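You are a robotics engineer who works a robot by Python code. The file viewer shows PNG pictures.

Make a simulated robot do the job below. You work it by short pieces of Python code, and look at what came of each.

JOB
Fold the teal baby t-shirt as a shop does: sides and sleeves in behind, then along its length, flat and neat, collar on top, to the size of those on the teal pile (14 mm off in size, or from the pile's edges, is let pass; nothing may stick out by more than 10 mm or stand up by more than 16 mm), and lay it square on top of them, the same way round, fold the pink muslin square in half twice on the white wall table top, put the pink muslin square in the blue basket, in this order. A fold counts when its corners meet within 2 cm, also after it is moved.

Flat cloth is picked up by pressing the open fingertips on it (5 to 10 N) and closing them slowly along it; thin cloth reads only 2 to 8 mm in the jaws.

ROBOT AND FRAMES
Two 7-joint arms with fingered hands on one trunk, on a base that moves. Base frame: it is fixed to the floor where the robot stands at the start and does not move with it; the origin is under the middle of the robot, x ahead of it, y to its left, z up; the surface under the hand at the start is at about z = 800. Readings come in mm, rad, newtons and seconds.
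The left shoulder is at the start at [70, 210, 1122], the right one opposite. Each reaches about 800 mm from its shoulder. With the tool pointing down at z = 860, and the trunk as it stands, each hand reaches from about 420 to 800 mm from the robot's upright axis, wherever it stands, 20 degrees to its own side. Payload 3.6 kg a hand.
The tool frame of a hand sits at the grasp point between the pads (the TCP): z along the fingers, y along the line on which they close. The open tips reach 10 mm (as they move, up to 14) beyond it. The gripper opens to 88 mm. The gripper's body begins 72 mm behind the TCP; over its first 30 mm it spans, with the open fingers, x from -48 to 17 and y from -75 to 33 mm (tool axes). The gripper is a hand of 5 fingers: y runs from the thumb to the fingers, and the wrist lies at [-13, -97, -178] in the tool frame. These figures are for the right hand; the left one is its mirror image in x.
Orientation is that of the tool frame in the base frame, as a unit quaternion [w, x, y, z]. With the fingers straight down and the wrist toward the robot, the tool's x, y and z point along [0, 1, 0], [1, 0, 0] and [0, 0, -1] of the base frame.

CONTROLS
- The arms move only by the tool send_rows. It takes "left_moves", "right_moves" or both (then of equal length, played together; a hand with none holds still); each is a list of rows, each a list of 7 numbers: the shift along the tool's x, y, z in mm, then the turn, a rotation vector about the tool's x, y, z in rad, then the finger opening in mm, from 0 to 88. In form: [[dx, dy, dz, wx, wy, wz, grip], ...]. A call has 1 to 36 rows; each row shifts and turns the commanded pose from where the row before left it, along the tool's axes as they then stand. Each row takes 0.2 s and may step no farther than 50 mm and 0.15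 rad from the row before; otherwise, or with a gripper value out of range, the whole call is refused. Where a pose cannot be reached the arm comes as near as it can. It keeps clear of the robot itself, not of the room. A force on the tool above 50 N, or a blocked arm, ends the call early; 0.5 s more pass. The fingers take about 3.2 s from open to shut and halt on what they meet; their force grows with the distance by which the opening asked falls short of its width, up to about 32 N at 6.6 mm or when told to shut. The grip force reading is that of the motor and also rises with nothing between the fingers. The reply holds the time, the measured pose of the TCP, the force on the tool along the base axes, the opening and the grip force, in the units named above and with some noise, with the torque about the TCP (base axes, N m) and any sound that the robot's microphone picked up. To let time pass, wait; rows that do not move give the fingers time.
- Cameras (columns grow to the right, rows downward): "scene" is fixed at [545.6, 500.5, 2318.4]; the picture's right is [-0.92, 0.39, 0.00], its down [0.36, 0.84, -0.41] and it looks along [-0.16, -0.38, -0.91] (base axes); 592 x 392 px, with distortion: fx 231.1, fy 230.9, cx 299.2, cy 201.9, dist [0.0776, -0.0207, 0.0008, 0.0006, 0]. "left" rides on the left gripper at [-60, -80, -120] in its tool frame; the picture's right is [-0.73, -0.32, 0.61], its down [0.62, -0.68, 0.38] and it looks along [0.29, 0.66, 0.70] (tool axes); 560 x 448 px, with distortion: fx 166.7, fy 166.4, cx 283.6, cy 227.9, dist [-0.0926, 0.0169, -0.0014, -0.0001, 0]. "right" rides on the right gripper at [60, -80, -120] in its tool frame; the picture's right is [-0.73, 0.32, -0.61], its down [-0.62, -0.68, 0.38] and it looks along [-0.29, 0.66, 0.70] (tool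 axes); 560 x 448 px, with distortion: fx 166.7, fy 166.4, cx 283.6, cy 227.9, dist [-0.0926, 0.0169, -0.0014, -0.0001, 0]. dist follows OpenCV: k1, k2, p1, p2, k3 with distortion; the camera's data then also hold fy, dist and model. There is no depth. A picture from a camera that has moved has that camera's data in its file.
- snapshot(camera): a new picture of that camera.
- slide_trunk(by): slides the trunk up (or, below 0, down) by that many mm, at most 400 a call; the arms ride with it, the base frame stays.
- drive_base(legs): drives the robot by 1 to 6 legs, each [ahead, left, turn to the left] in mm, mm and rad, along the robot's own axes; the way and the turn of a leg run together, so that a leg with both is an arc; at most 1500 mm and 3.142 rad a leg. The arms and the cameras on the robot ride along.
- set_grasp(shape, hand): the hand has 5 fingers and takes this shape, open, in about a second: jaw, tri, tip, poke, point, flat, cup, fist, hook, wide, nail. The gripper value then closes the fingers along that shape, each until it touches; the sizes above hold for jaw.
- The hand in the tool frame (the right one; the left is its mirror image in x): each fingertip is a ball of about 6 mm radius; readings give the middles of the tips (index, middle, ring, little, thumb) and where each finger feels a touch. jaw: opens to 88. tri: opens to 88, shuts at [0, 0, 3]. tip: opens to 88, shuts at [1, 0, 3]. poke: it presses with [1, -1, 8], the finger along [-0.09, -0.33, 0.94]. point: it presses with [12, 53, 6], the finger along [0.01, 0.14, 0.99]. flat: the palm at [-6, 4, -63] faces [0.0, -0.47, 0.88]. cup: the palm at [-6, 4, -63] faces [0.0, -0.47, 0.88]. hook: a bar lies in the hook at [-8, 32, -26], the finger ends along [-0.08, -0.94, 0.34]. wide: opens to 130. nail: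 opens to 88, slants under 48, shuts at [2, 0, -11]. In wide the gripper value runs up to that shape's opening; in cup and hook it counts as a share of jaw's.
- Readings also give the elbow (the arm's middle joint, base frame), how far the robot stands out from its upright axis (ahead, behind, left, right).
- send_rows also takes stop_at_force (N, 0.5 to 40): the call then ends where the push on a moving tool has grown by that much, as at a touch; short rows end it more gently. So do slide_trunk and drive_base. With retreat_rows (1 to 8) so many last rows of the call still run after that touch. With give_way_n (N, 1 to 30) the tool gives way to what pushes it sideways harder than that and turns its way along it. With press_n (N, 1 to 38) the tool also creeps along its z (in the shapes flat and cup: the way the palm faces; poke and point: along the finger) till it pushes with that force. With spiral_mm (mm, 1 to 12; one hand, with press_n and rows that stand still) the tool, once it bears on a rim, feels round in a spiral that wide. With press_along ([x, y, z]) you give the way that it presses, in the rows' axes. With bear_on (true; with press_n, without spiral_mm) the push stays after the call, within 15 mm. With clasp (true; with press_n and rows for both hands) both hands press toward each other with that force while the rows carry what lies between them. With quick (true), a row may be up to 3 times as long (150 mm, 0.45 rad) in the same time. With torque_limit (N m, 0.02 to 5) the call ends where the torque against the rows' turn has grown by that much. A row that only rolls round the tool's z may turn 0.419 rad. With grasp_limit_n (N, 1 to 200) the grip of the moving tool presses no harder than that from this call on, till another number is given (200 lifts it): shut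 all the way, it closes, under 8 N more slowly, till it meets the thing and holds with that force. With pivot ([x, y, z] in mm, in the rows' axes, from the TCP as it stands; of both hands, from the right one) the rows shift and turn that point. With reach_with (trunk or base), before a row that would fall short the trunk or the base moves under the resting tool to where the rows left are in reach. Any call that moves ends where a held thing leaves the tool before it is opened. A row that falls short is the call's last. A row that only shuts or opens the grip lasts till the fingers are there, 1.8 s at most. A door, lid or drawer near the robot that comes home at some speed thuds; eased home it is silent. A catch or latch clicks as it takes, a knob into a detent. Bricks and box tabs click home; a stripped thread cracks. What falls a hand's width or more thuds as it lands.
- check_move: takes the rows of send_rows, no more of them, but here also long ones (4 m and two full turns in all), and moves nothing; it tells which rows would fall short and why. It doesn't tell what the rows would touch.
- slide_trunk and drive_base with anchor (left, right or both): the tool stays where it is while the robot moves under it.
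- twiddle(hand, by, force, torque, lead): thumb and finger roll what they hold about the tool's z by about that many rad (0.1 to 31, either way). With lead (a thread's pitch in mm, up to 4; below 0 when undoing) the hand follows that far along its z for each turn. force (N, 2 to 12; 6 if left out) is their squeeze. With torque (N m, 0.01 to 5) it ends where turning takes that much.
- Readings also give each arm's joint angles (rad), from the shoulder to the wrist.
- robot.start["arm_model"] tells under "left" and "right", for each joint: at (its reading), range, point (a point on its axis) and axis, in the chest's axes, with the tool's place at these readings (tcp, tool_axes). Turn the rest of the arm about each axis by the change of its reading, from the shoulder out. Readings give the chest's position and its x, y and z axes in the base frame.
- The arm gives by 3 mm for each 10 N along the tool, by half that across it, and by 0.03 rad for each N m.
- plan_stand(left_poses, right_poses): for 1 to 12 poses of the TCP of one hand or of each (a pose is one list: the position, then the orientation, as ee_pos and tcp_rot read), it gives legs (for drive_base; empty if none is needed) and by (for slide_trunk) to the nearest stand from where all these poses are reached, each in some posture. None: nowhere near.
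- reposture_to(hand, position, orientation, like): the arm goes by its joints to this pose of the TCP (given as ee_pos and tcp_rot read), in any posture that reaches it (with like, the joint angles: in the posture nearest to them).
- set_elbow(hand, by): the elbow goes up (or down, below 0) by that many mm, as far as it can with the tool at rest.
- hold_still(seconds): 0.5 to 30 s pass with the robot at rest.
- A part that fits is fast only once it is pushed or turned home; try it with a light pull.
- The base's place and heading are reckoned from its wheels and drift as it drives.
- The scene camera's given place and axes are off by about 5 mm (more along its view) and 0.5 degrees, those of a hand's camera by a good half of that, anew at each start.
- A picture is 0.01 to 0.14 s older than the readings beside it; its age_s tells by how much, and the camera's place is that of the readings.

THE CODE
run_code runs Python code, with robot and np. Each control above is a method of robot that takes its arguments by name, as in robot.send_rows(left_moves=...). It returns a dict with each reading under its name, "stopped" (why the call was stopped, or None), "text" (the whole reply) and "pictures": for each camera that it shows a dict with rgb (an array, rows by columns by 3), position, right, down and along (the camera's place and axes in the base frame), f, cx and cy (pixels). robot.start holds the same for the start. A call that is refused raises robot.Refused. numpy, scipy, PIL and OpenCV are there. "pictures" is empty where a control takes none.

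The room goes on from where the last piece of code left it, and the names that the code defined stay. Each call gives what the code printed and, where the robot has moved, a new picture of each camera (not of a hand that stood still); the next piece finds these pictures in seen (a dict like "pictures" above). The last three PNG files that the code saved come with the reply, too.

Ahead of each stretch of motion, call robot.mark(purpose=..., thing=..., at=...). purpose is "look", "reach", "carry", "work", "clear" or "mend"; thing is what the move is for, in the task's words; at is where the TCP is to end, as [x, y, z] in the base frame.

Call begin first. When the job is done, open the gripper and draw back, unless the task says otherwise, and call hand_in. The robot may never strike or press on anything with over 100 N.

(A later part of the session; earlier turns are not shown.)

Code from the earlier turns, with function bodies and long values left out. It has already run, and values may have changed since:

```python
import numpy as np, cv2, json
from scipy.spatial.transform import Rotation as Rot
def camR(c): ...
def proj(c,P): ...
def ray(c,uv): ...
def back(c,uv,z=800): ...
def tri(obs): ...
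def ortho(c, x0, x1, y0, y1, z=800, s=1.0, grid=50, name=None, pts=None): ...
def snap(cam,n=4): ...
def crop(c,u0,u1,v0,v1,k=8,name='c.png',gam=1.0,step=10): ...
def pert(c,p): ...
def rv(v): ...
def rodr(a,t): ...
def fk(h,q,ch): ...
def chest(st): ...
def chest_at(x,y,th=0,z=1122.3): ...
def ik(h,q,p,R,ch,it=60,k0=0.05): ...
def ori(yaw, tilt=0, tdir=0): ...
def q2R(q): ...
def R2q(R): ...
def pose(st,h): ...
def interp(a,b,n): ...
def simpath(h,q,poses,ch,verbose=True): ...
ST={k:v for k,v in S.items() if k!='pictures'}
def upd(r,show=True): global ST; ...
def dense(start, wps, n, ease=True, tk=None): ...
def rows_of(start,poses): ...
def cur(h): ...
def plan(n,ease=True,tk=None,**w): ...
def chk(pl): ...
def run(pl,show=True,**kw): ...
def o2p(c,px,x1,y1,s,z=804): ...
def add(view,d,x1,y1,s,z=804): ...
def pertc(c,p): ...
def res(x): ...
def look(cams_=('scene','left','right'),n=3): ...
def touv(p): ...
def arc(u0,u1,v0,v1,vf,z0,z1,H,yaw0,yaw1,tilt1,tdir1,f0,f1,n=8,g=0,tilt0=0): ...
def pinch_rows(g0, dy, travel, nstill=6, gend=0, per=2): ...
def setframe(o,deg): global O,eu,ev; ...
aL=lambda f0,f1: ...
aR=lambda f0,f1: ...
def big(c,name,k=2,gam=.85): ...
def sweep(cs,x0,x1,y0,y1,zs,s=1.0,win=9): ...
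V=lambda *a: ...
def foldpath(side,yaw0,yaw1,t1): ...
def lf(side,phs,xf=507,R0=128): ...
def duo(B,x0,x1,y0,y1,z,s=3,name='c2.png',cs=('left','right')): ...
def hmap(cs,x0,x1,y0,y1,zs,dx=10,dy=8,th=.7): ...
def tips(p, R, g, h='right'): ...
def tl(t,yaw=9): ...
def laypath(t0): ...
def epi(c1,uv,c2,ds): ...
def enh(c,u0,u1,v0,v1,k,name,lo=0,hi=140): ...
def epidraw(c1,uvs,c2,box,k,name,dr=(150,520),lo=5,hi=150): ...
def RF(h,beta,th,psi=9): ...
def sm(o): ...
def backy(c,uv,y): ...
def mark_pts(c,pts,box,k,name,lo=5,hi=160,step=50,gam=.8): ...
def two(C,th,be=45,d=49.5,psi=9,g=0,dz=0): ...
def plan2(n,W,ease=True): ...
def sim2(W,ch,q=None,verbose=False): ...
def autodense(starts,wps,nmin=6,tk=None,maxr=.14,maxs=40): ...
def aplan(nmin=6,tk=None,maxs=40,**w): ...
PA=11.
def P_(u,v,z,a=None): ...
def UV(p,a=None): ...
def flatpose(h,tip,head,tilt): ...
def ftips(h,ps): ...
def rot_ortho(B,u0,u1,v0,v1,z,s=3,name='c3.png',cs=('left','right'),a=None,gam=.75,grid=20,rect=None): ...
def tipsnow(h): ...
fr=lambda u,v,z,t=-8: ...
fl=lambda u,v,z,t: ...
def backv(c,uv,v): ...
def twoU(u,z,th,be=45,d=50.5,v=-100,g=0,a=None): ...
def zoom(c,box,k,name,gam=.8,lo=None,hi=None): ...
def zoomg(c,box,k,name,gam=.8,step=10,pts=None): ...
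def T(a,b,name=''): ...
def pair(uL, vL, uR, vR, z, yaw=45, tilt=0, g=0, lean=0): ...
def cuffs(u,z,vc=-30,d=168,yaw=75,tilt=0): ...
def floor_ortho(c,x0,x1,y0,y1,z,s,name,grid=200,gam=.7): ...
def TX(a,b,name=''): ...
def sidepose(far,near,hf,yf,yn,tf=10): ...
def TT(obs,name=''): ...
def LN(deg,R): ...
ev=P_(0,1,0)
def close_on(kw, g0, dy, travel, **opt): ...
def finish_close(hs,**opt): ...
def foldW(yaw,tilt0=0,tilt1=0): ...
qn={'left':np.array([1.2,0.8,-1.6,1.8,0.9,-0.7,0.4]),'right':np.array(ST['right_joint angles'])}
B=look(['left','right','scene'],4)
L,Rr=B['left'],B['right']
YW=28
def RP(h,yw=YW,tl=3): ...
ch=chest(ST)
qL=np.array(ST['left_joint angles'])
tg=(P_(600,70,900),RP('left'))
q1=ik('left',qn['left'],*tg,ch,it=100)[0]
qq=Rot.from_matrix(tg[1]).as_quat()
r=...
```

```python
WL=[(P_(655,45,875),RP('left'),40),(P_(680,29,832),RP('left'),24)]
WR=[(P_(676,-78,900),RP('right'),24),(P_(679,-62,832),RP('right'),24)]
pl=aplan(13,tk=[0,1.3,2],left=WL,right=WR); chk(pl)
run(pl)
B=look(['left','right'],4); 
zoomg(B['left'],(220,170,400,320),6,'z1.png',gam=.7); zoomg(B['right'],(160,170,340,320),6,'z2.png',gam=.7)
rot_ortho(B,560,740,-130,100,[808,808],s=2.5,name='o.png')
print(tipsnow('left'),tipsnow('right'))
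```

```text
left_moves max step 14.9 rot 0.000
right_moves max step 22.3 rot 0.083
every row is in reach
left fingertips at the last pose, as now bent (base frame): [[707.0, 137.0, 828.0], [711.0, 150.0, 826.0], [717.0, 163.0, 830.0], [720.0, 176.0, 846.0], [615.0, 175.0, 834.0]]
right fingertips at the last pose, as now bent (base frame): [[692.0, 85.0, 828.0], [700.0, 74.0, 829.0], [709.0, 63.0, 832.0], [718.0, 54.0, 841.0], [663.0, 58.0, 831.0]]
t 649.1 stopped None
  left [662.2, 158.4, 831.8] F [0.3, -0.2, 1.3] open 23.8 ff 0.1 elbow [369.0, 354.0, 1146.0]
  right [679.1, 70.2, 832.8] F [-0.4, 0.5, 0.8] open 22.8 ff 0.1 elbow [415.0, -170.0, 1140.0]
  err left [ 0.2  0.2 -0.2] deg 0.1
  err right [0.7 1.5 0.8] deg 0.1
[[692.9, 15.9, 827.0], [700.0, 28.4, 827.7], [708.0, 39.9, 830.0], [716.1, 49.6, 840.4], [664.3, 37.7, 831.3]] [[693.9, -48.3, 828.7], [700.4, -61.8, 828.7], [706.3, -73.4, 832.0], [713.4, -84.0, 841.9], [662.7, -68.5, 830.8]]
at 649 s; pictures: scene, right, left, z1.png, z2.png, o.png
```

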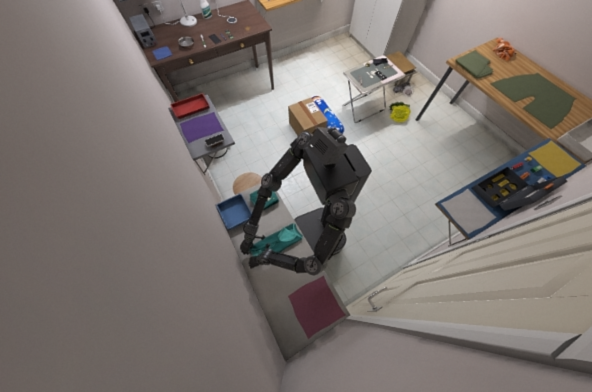

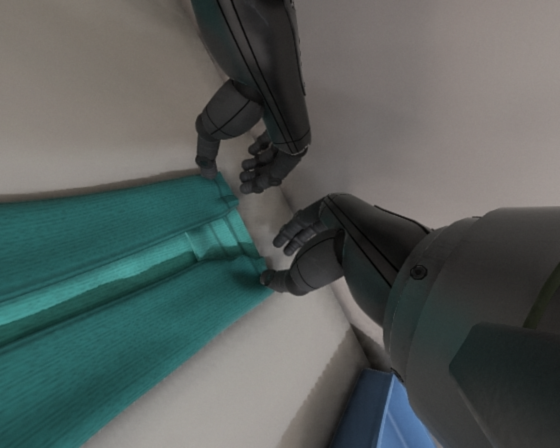

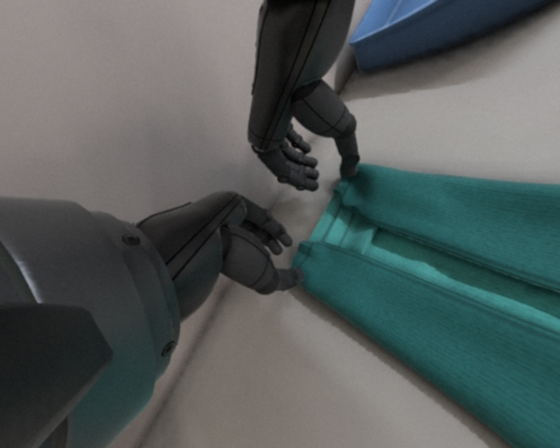

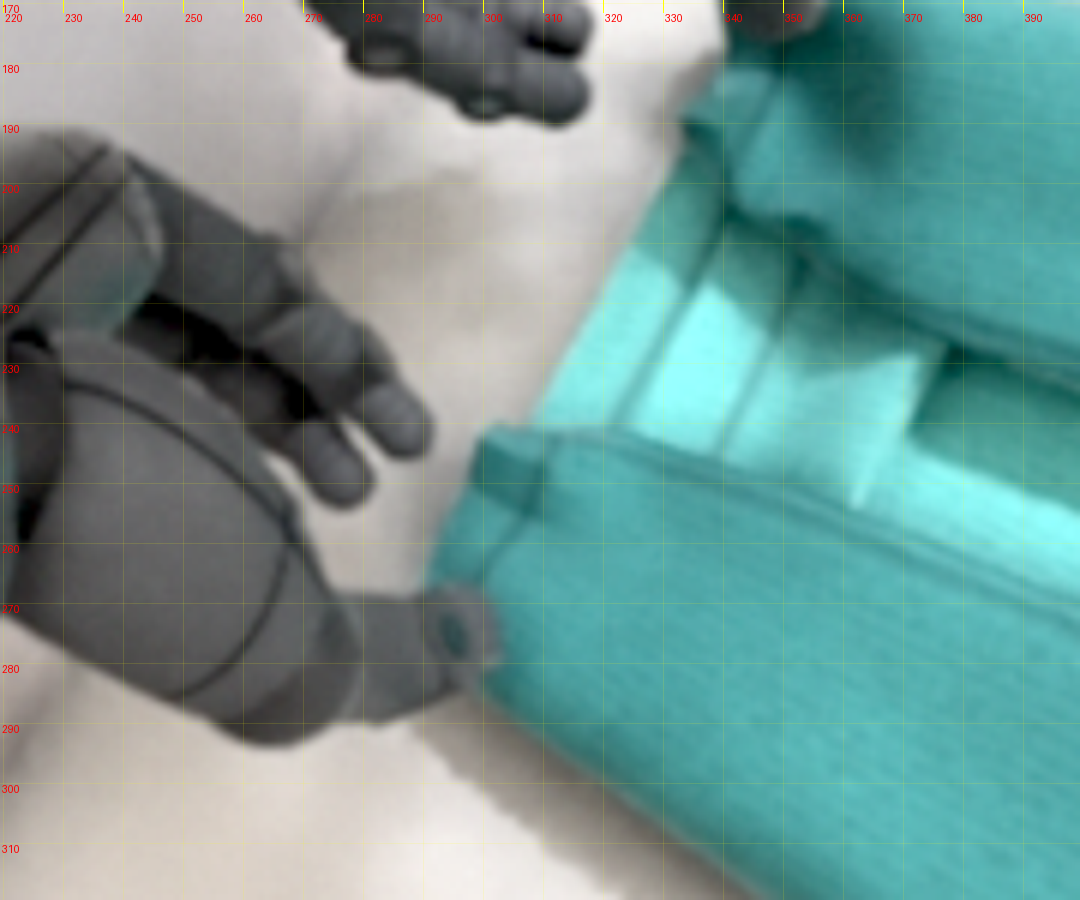

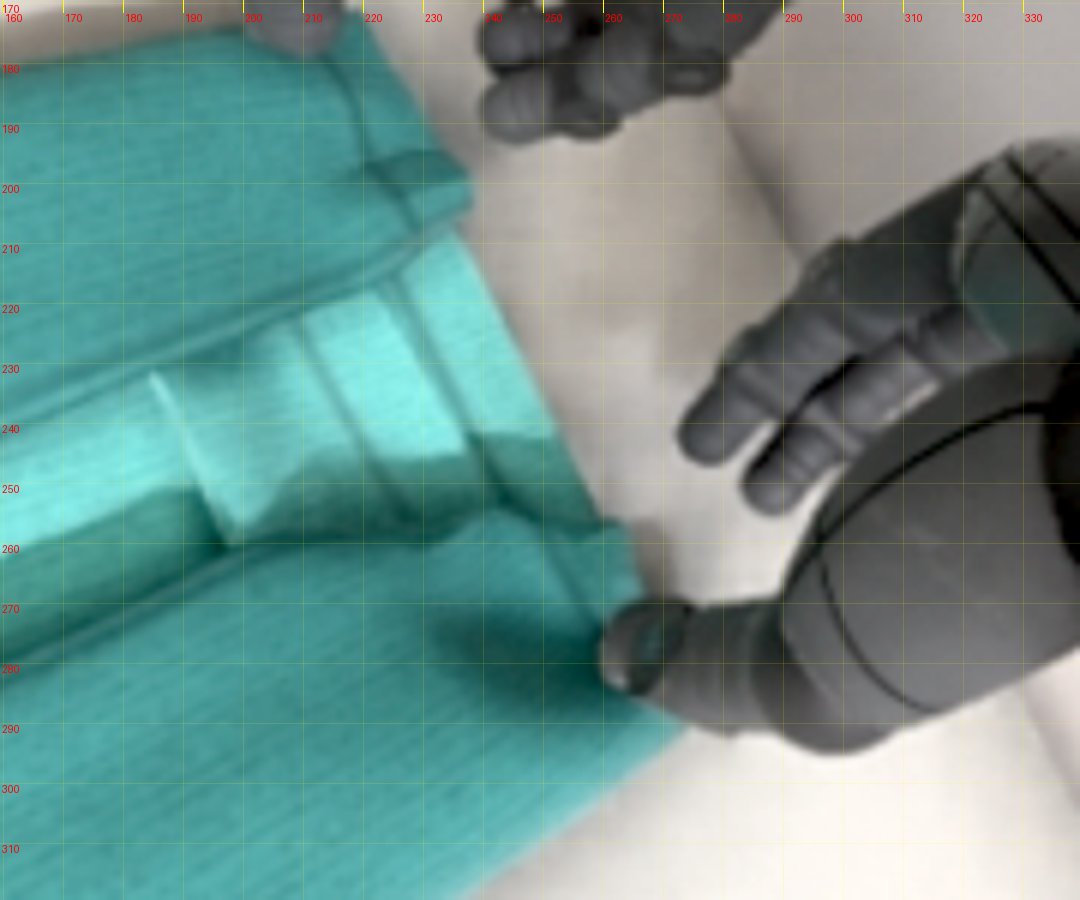

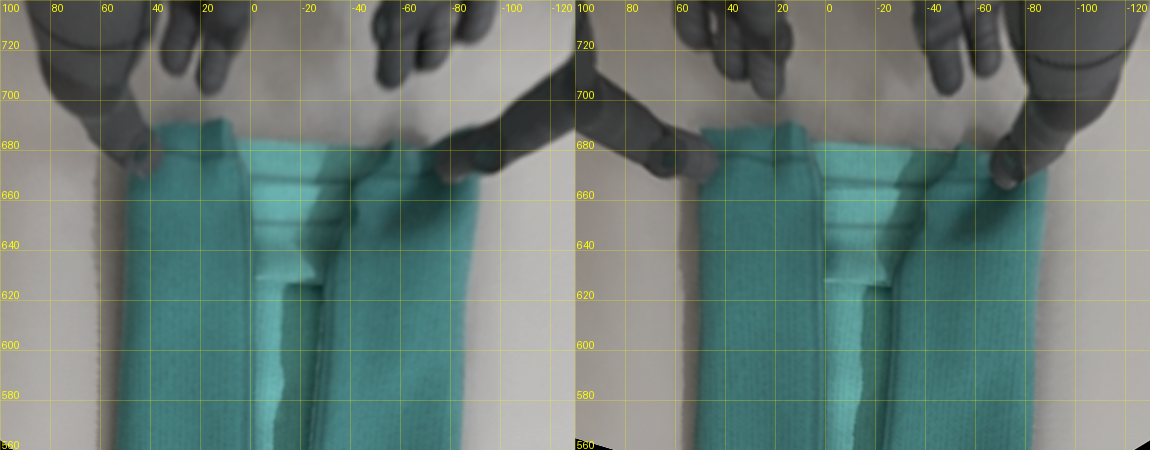

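```python
pl=plan(3,left=[(P_(681,29,816),RP('left'),24)],right=[(P_(677.5,-63.5,816),RP('right'),24)])
run(pl,show=False)
rows=pinch_rows(24,-1,14,nstill=5)
r=robot.send_rows(left_moves=rows,right_moves=rows,press_n=5,grasp_limit_n=12); upd(r)
finish_close(['left','right'],grasp_limit_n=12)
print(UV(cur('left')[0]),UV(cur('right')[0]),tipsnow('left'),tipsnow('right'))
B=look(['left','right'],4); 
zoomg(B['left'],(240,130,420,320),5,'z1.png',gam=.7); zoomg(B['right'],(140,130,320,320),5,'z2.png',gam=.7)
```

```text
t 654.1 stopped None
  left [649.6, 162.9, 811.4] F [1.7, -1.1, 5.3] open 3.1 ff 12.0 elbow [360.0, 353.0, 1136.0]
  right [665.3, 58.6, 810.9] F [0.4, 0.4, 5.7] open 5.1 ff 12.3 elbow [407.0, -180.0, 1127.0]
[668.7  36.  811.4] [664.3 -69.4 810.9] [[672.7, 27.8, 807.1], [678.2, 40.6, 807.9], [683.0, 54.7, 809.8], [691.3, 64.7, 821.6], [666.8, 36.7, 811.8]] [[668.9, -61.5, 807.0], [675.6, -74.4, 807.2], [675.8, -88.4, 809.8], [683.6, -99.9, 821.1], [660.0, -69.5, 809.8]]
at 654 s; pictures: scene, right, left, z1.png, z2.png
```

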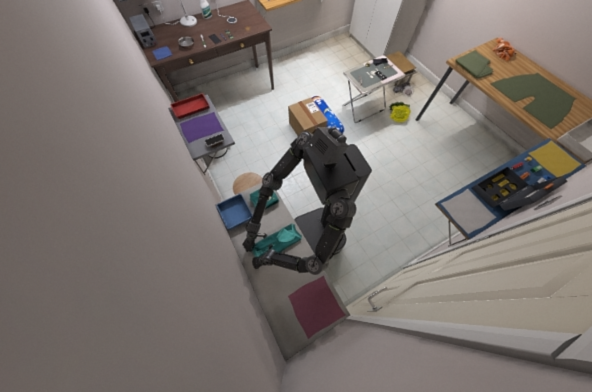

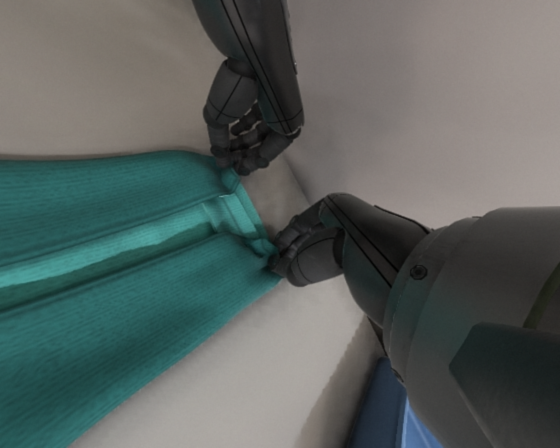

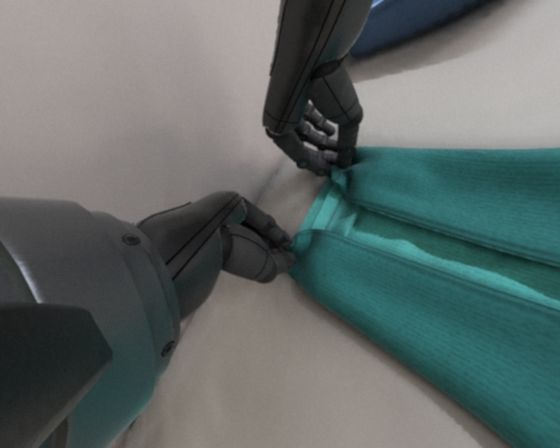

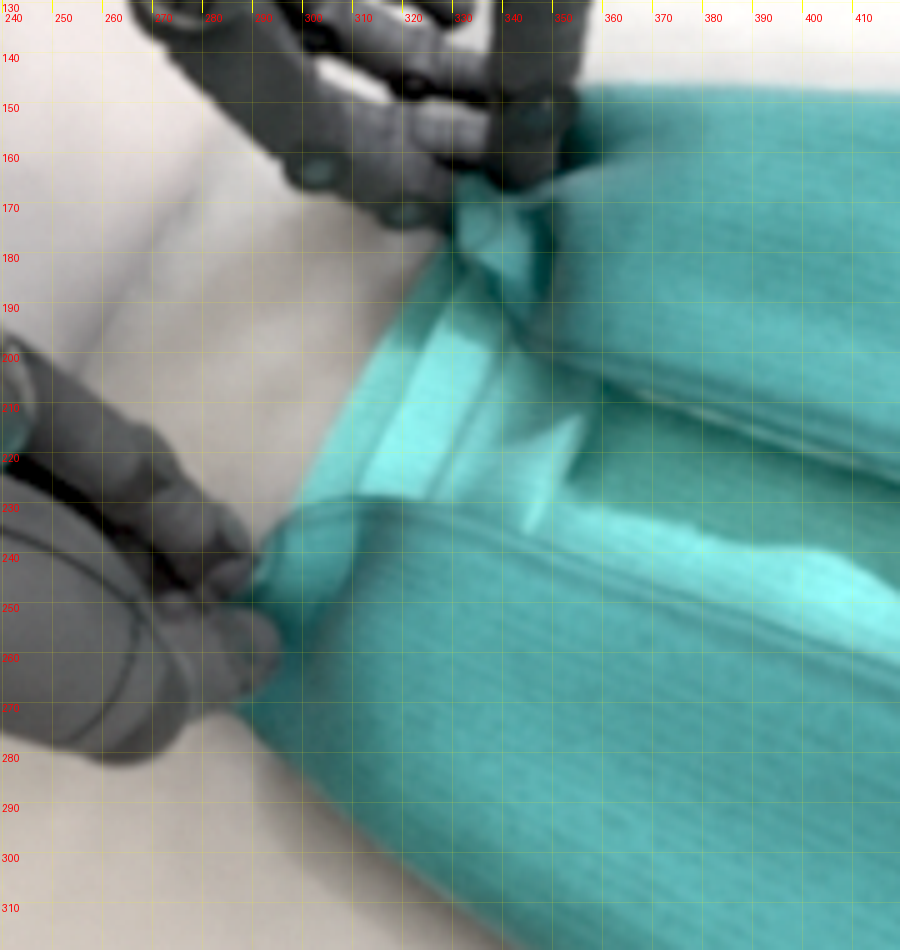

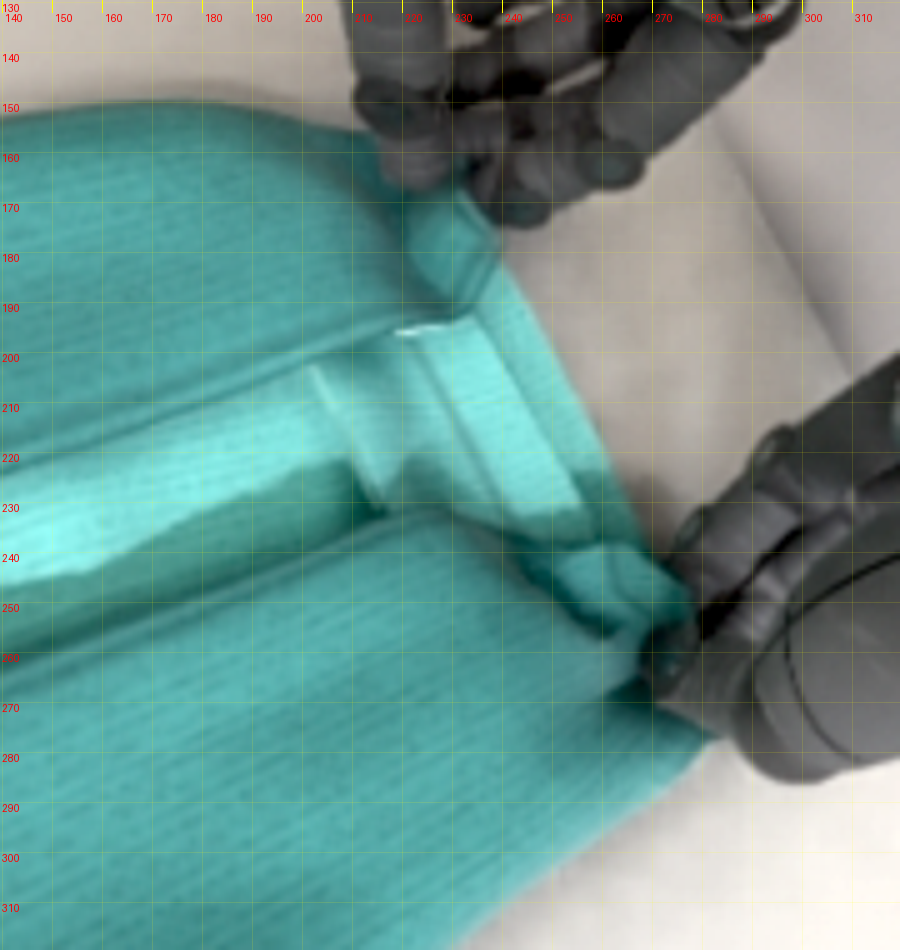

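```python
robot.mark(purpose='work',thing='teal baby t-shirt (fold along its length)',at=P_(362,-8,826).round().tolist())
def PR(u,z,tl=0,d=52.7,g=0,yw=YW):
    vc=-16.7+(667-u)*0.036
    out={}
    for h,s in (('left',1),('right',-1)):
        y=PA-2.5-s*yw
        out[h]=(P_(u+2.2*s,vc+s*d,z),rv(ev*np.radians(-tl))@ori(y),g)
    return out
W=[PR(662,830),PR(632,878)]
pl=plan2(7,W); chk(pl); run(pl)
B=look(['left','right'],4); 
zoomg(B['left'],(240,130,480,340),4,'z1.png',gam=.7); zoomg(B['right'],(80,130,320,340),4,'z2.png',gam=.7)
```

```text
left_moves max step 18.5 rot 0.023
right_moves max step 18.6 rot 0.023
every row is in reach
left fingertips at the last pose, as now bent (base frame): [[621.0, 150.0, 872.0], [623.0, 164.0, 873.0], [624.0, 179.0, 875.0], [631.0, 190.0, 887.0], [613.0, 157.0, 876.0]]
right fingertips at the last pose, as now bent (base frame): [[634.0, 62.0, 873.0], [644.0, 49.0, 873.0], [646.0, 35.0, 875.0], [656.0, 26.0, 886.0], [627.0, 52.0, 875.0]]
t 656.9 stopped None
  left [614.9, 157.1, 876.4] F [0.4, -0.5, 0.8] open 3.1 ff 11.5 elbow [332.0, 398.0, 1153.0]
  right [631.3, 52.2, 875.8] F [-0.2, 0.3, 0.1] open 5.1 ff 11.8 elbow [406.0, -257.0, 1124.0]
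  err left [-0.5 -0.5 -1.6] deg 0.1
  err right [ 0.1 -1.1 -2.2] deg 0.1
at 657 s; pictures: scene, right, left, z1.png, z2.png
```

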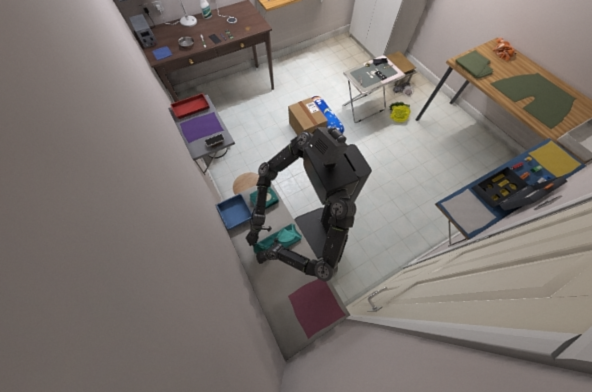

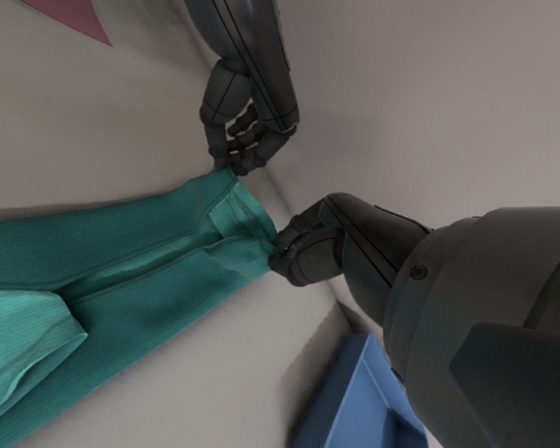

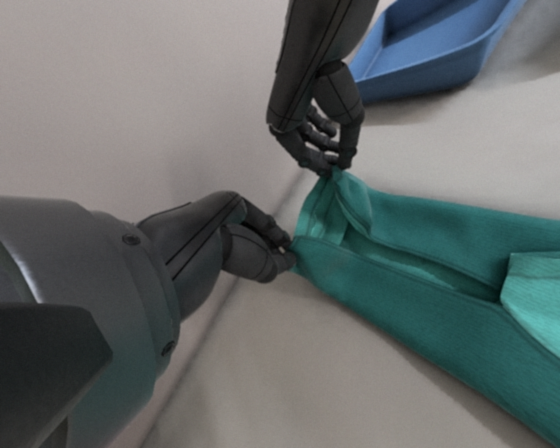

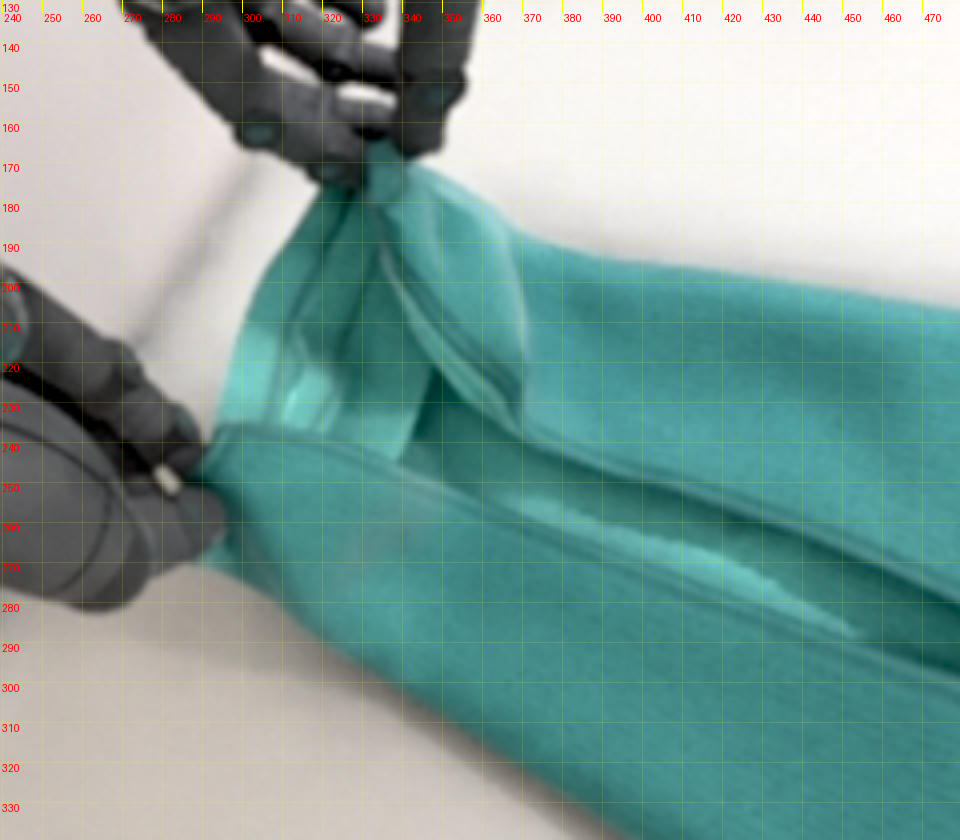

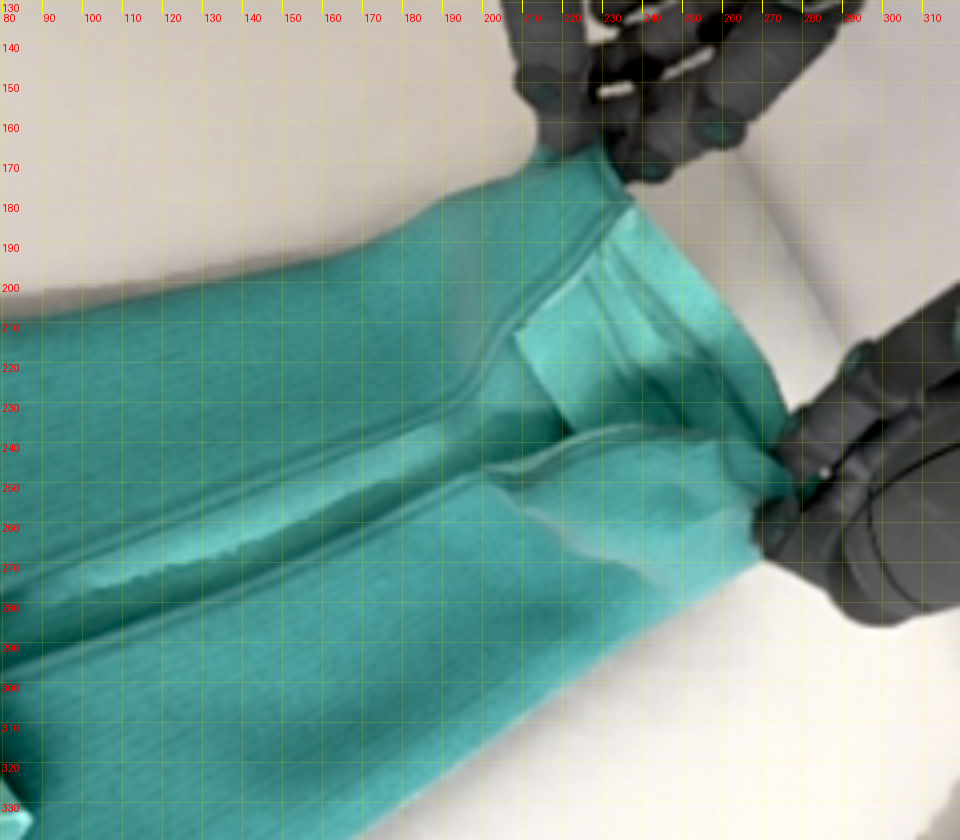

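```python
W=[PR(570,925),PR(490,936),PR(425,903),PR(398,868)]
pl=plan2(16,W); chk(pl); run(pl)
B=look(['left','right','scene'],4); 
big(B['left'],'l.png'); big(B['right'],'r.png')
rot_ortho(B,310,560,-130,100,[808,808],s=2.5,name='o.png')
```

```text
left_moves max step 31.1 rot 0.001
right_moves max step 31.1 rot 0.001
every row is in reach
left fingertips at the last pose, as now bent (base frame): [[390.0, 114.0, 864.0], [393.0, 129.0, 865.0], [394.0, 143.0, 867.0], [399.0, 155.0, 878.0], [382.0, 122.0, 868.0]]
right fingertips at the last pose, as now bent (base frame): [[403.0, 26.0, 866.0], [412.0, 14.0, 866.0], [415.0, 0.0, 868.0], [424.0, -10.0, 879.0], [395.0, 16.0, 868.0]]
t 660.6 stopped None
  left [384.2, 121.8, 868.3] F [0.6, -0.2, 1.2] open 3.1 ff 11.7 elbow [233.0, 436.0, 1137.0]
  right [399.2, 16.2, 869.2] F [-0.4, -0.1, 0.7] open 5.1 ff 11.8 elbow [318.1, -344.0, 1077.0]
  err left [0.1 0.6 0.3] deg 0.1
  err right [-0.7 -0.7  1.2] deg 0.2
at 661 s; pictures: scene, right, left, l.png, r.png, o.png
```

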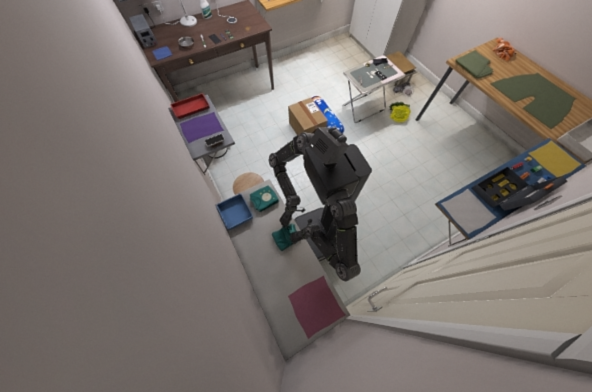

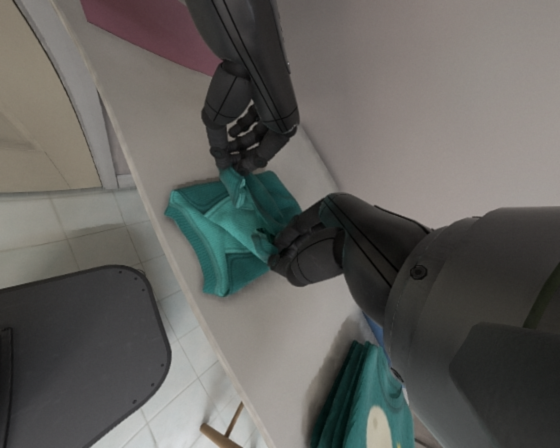

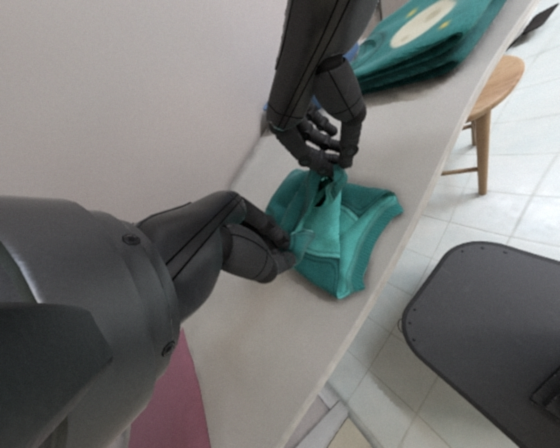

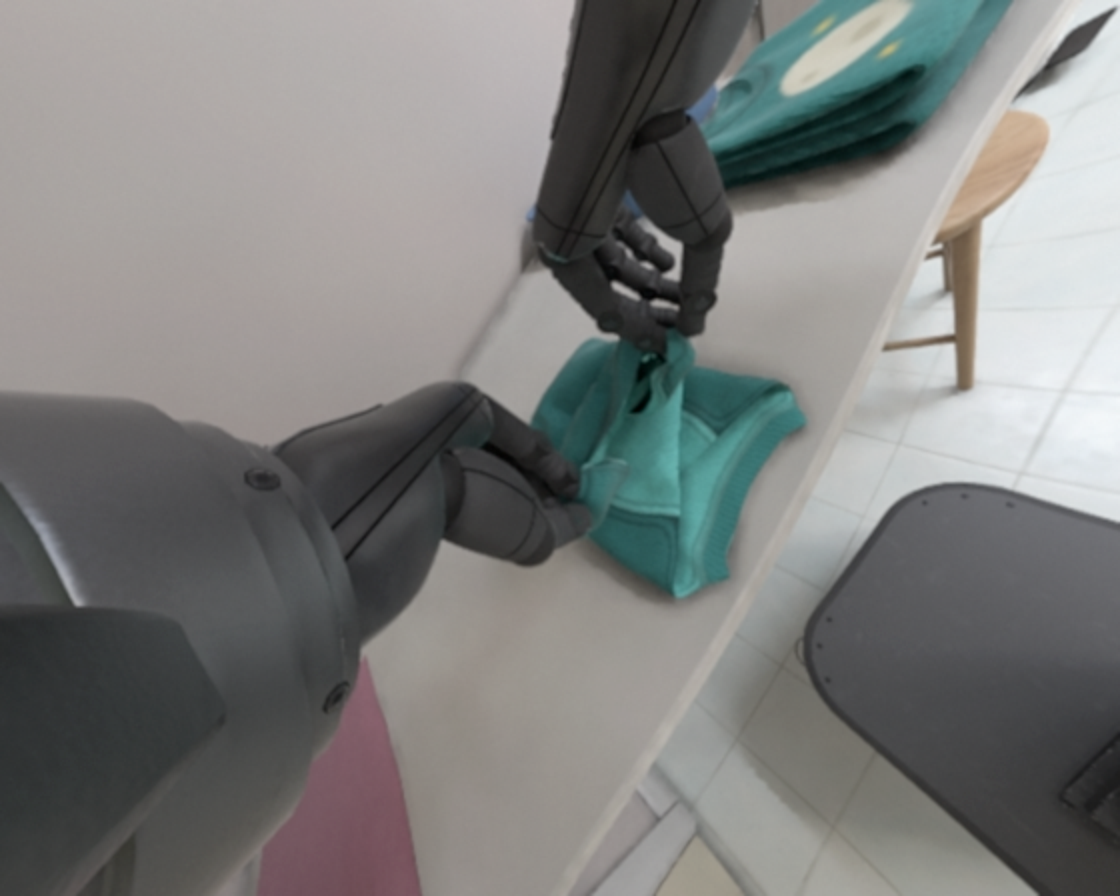

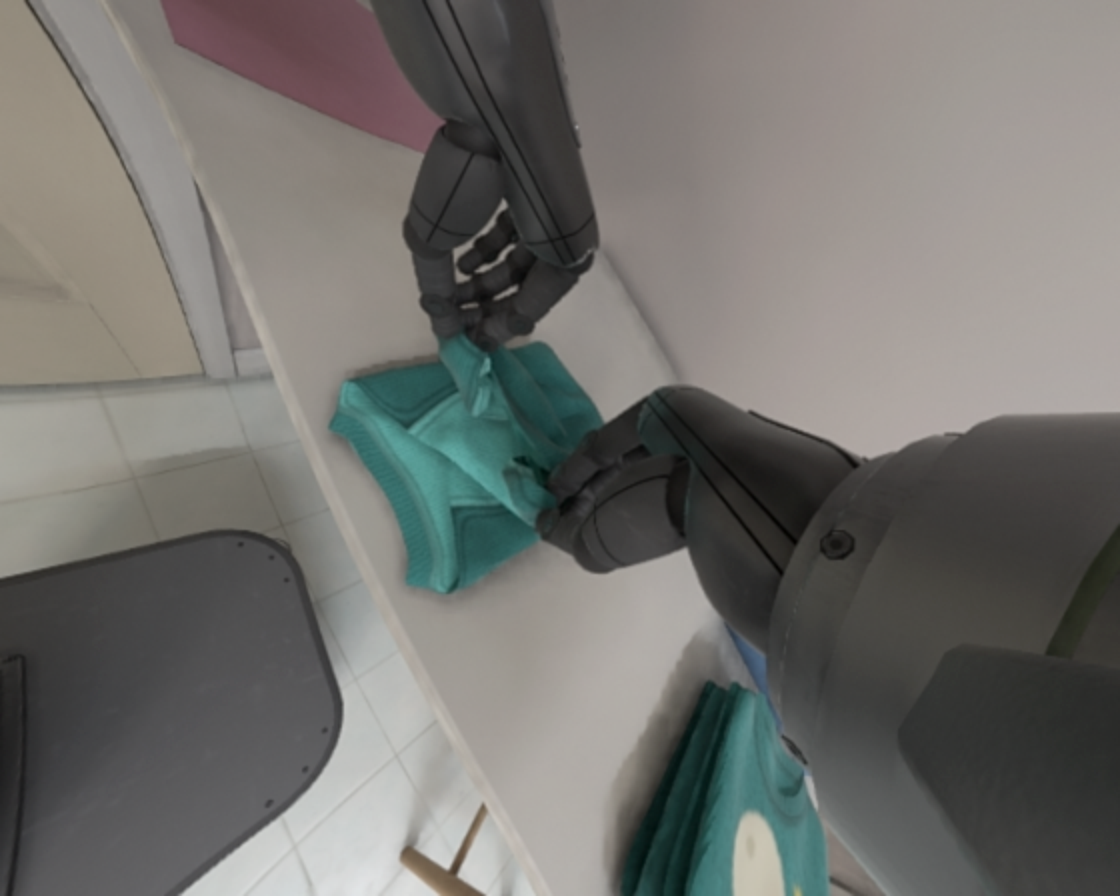

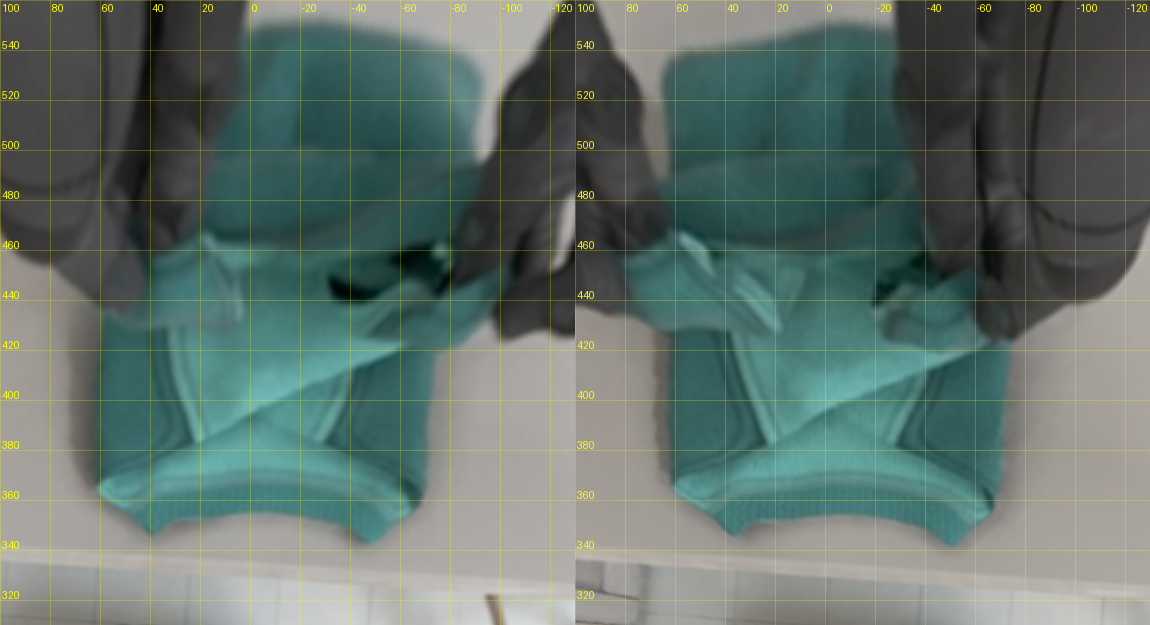

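```python
zoomg(B['left'],(255,150,415,310),7,'z1.png',gam=.7); zoomg(B['right'],(155,150,315,310),7,'z2.png',gam=.7)
```

```text
at 661 s; pictures: z1.png, z2.png
```

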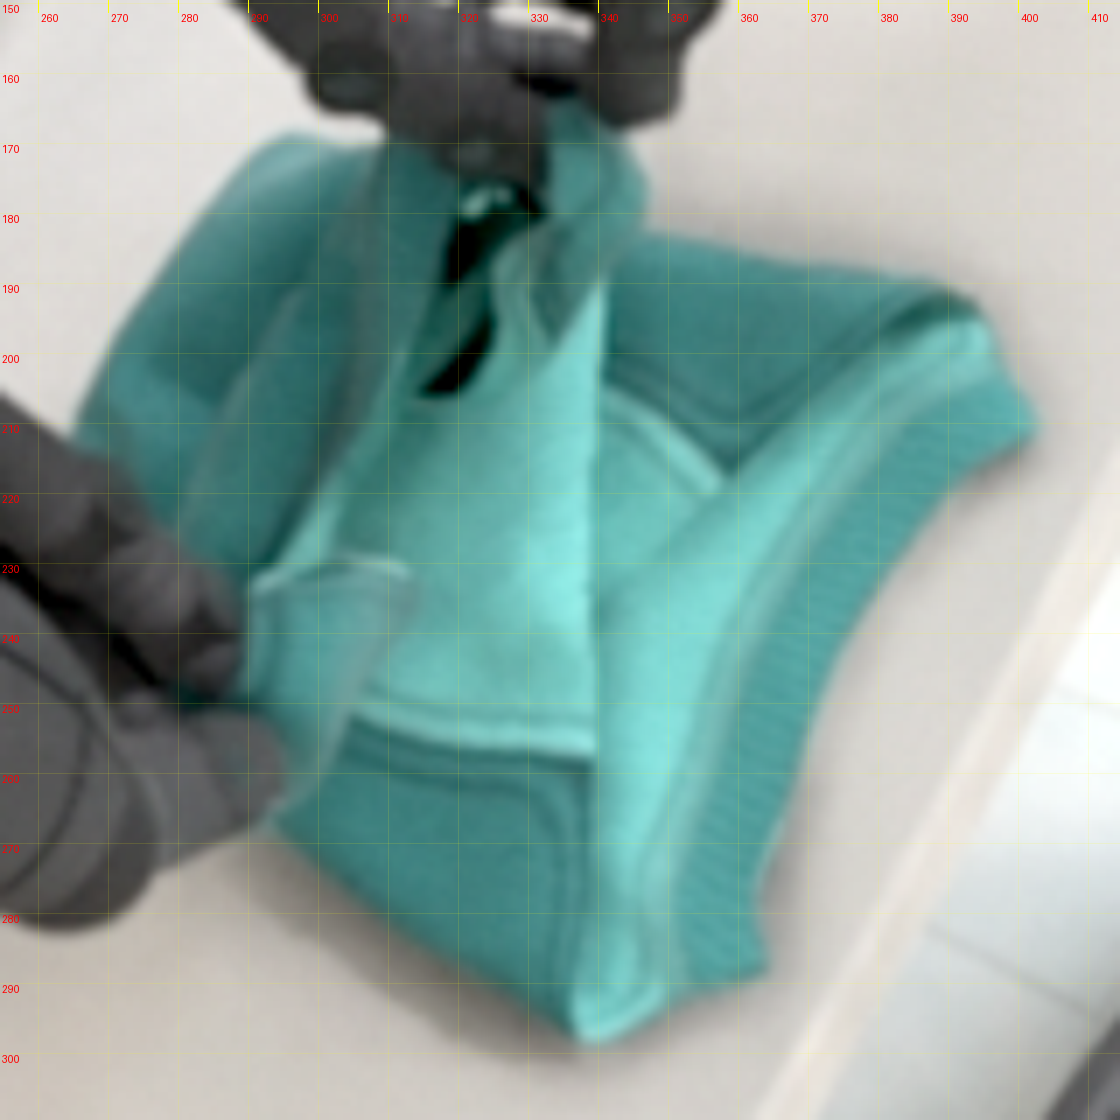

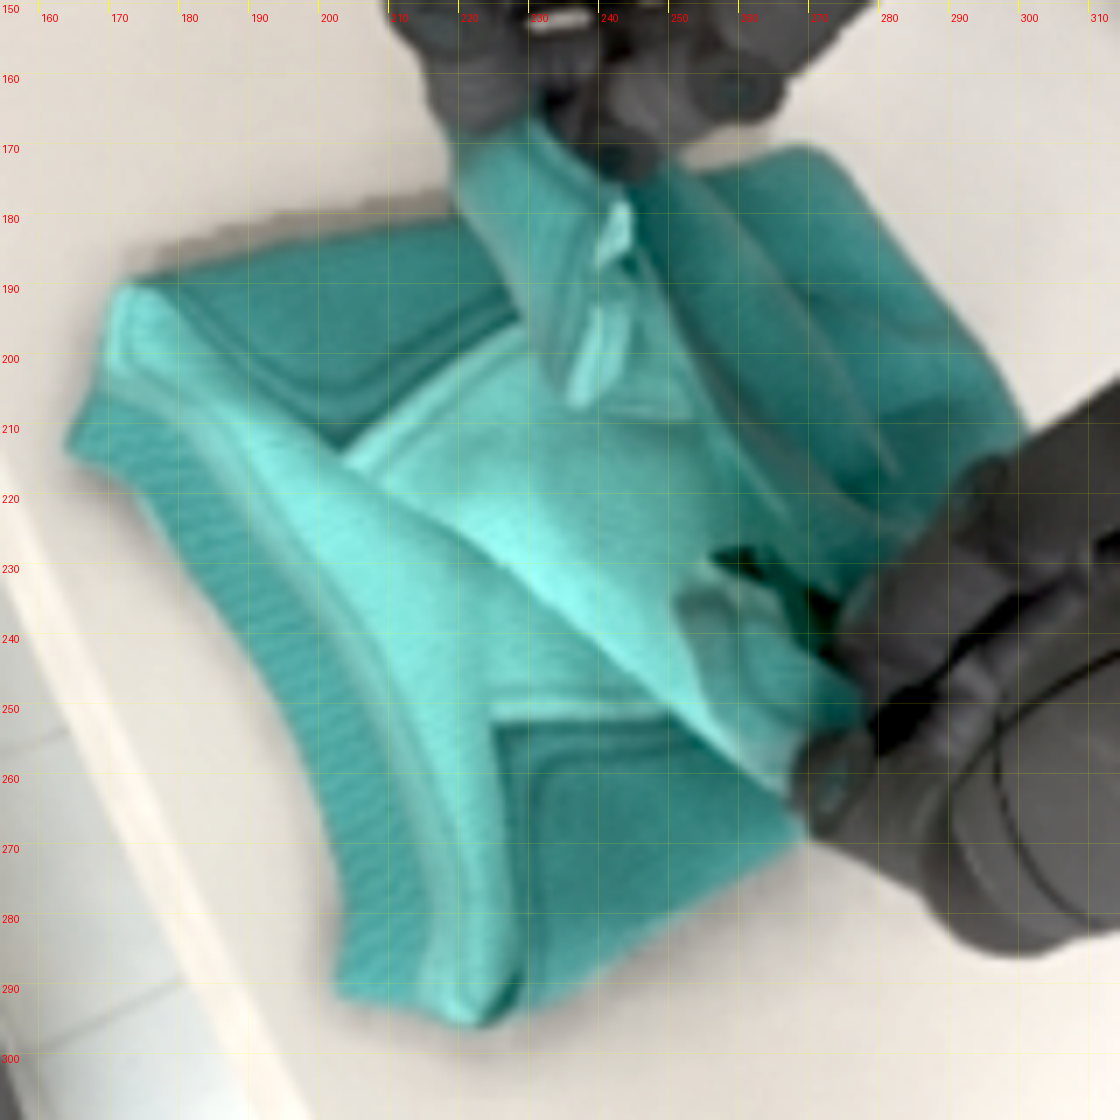

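```python
def PRs(u,z,dv=1,**k):
    o=PR(u,z,**k); return {h:(o[h][0]+ev*dv,o[h][1],o[h][2]) for h in o}
W=[PRs(374,850,d=55),PRs(360,828,d=55)]
pl=plan2(7,W); chk(pl); run(pl)
B=look(['left','right','scene'],4); 
zoomg(B['left'],(235,120,415,310),6,'z1.png',gam=.7); zoomg(B['right'],(155,120,335,310),6,'z2.png',gam=.7)
rot_ortho(B,310,560,-130,100,[815,815],s=2.5,name='o.png')
```

```text
left_moves max step 13.5 rot 0.001
right_moves max step 13.5 rot 0.001
every row is in reach
left fingertips at the last pose, as now bent (base frame): [[351.0, 111.0, 824.0], [354.0, 125.0, 825.0], [355.0, 140.0, 827.0], [361.0, 152.0, 838.0], [343.0, 119.0, 828.0]]
right fingertips at the last pose, as now bent (base frame): [[366.0, 20.0, 825.0], [375.0, 7.0, 825.0], [378.0, -7.0, 827.0], [388.0, -16.0, 838.0], [359.0, 10.0, 827.0]]
t 662.4 stopped None
  left [345.9, 118.4, 827.8] F [0.7, 0.3, 1.7] open 3.1 ff 11.7 elbow [211.0, 427.0, 1120.0]
  right [362.3, 10.1, 828.3] F [0.2, 1.1, 0.4] open 5.1 ff 12.0 elbow [288.0, -346.0, 1062.0]
  err left [-0.  -0.1 -0.2] deg 0.2
  err right [-0.3  0.4  0.3] deg 0.2
at 664 s; pictures: scene, right, left, z1.png, z2.png, o.png
```

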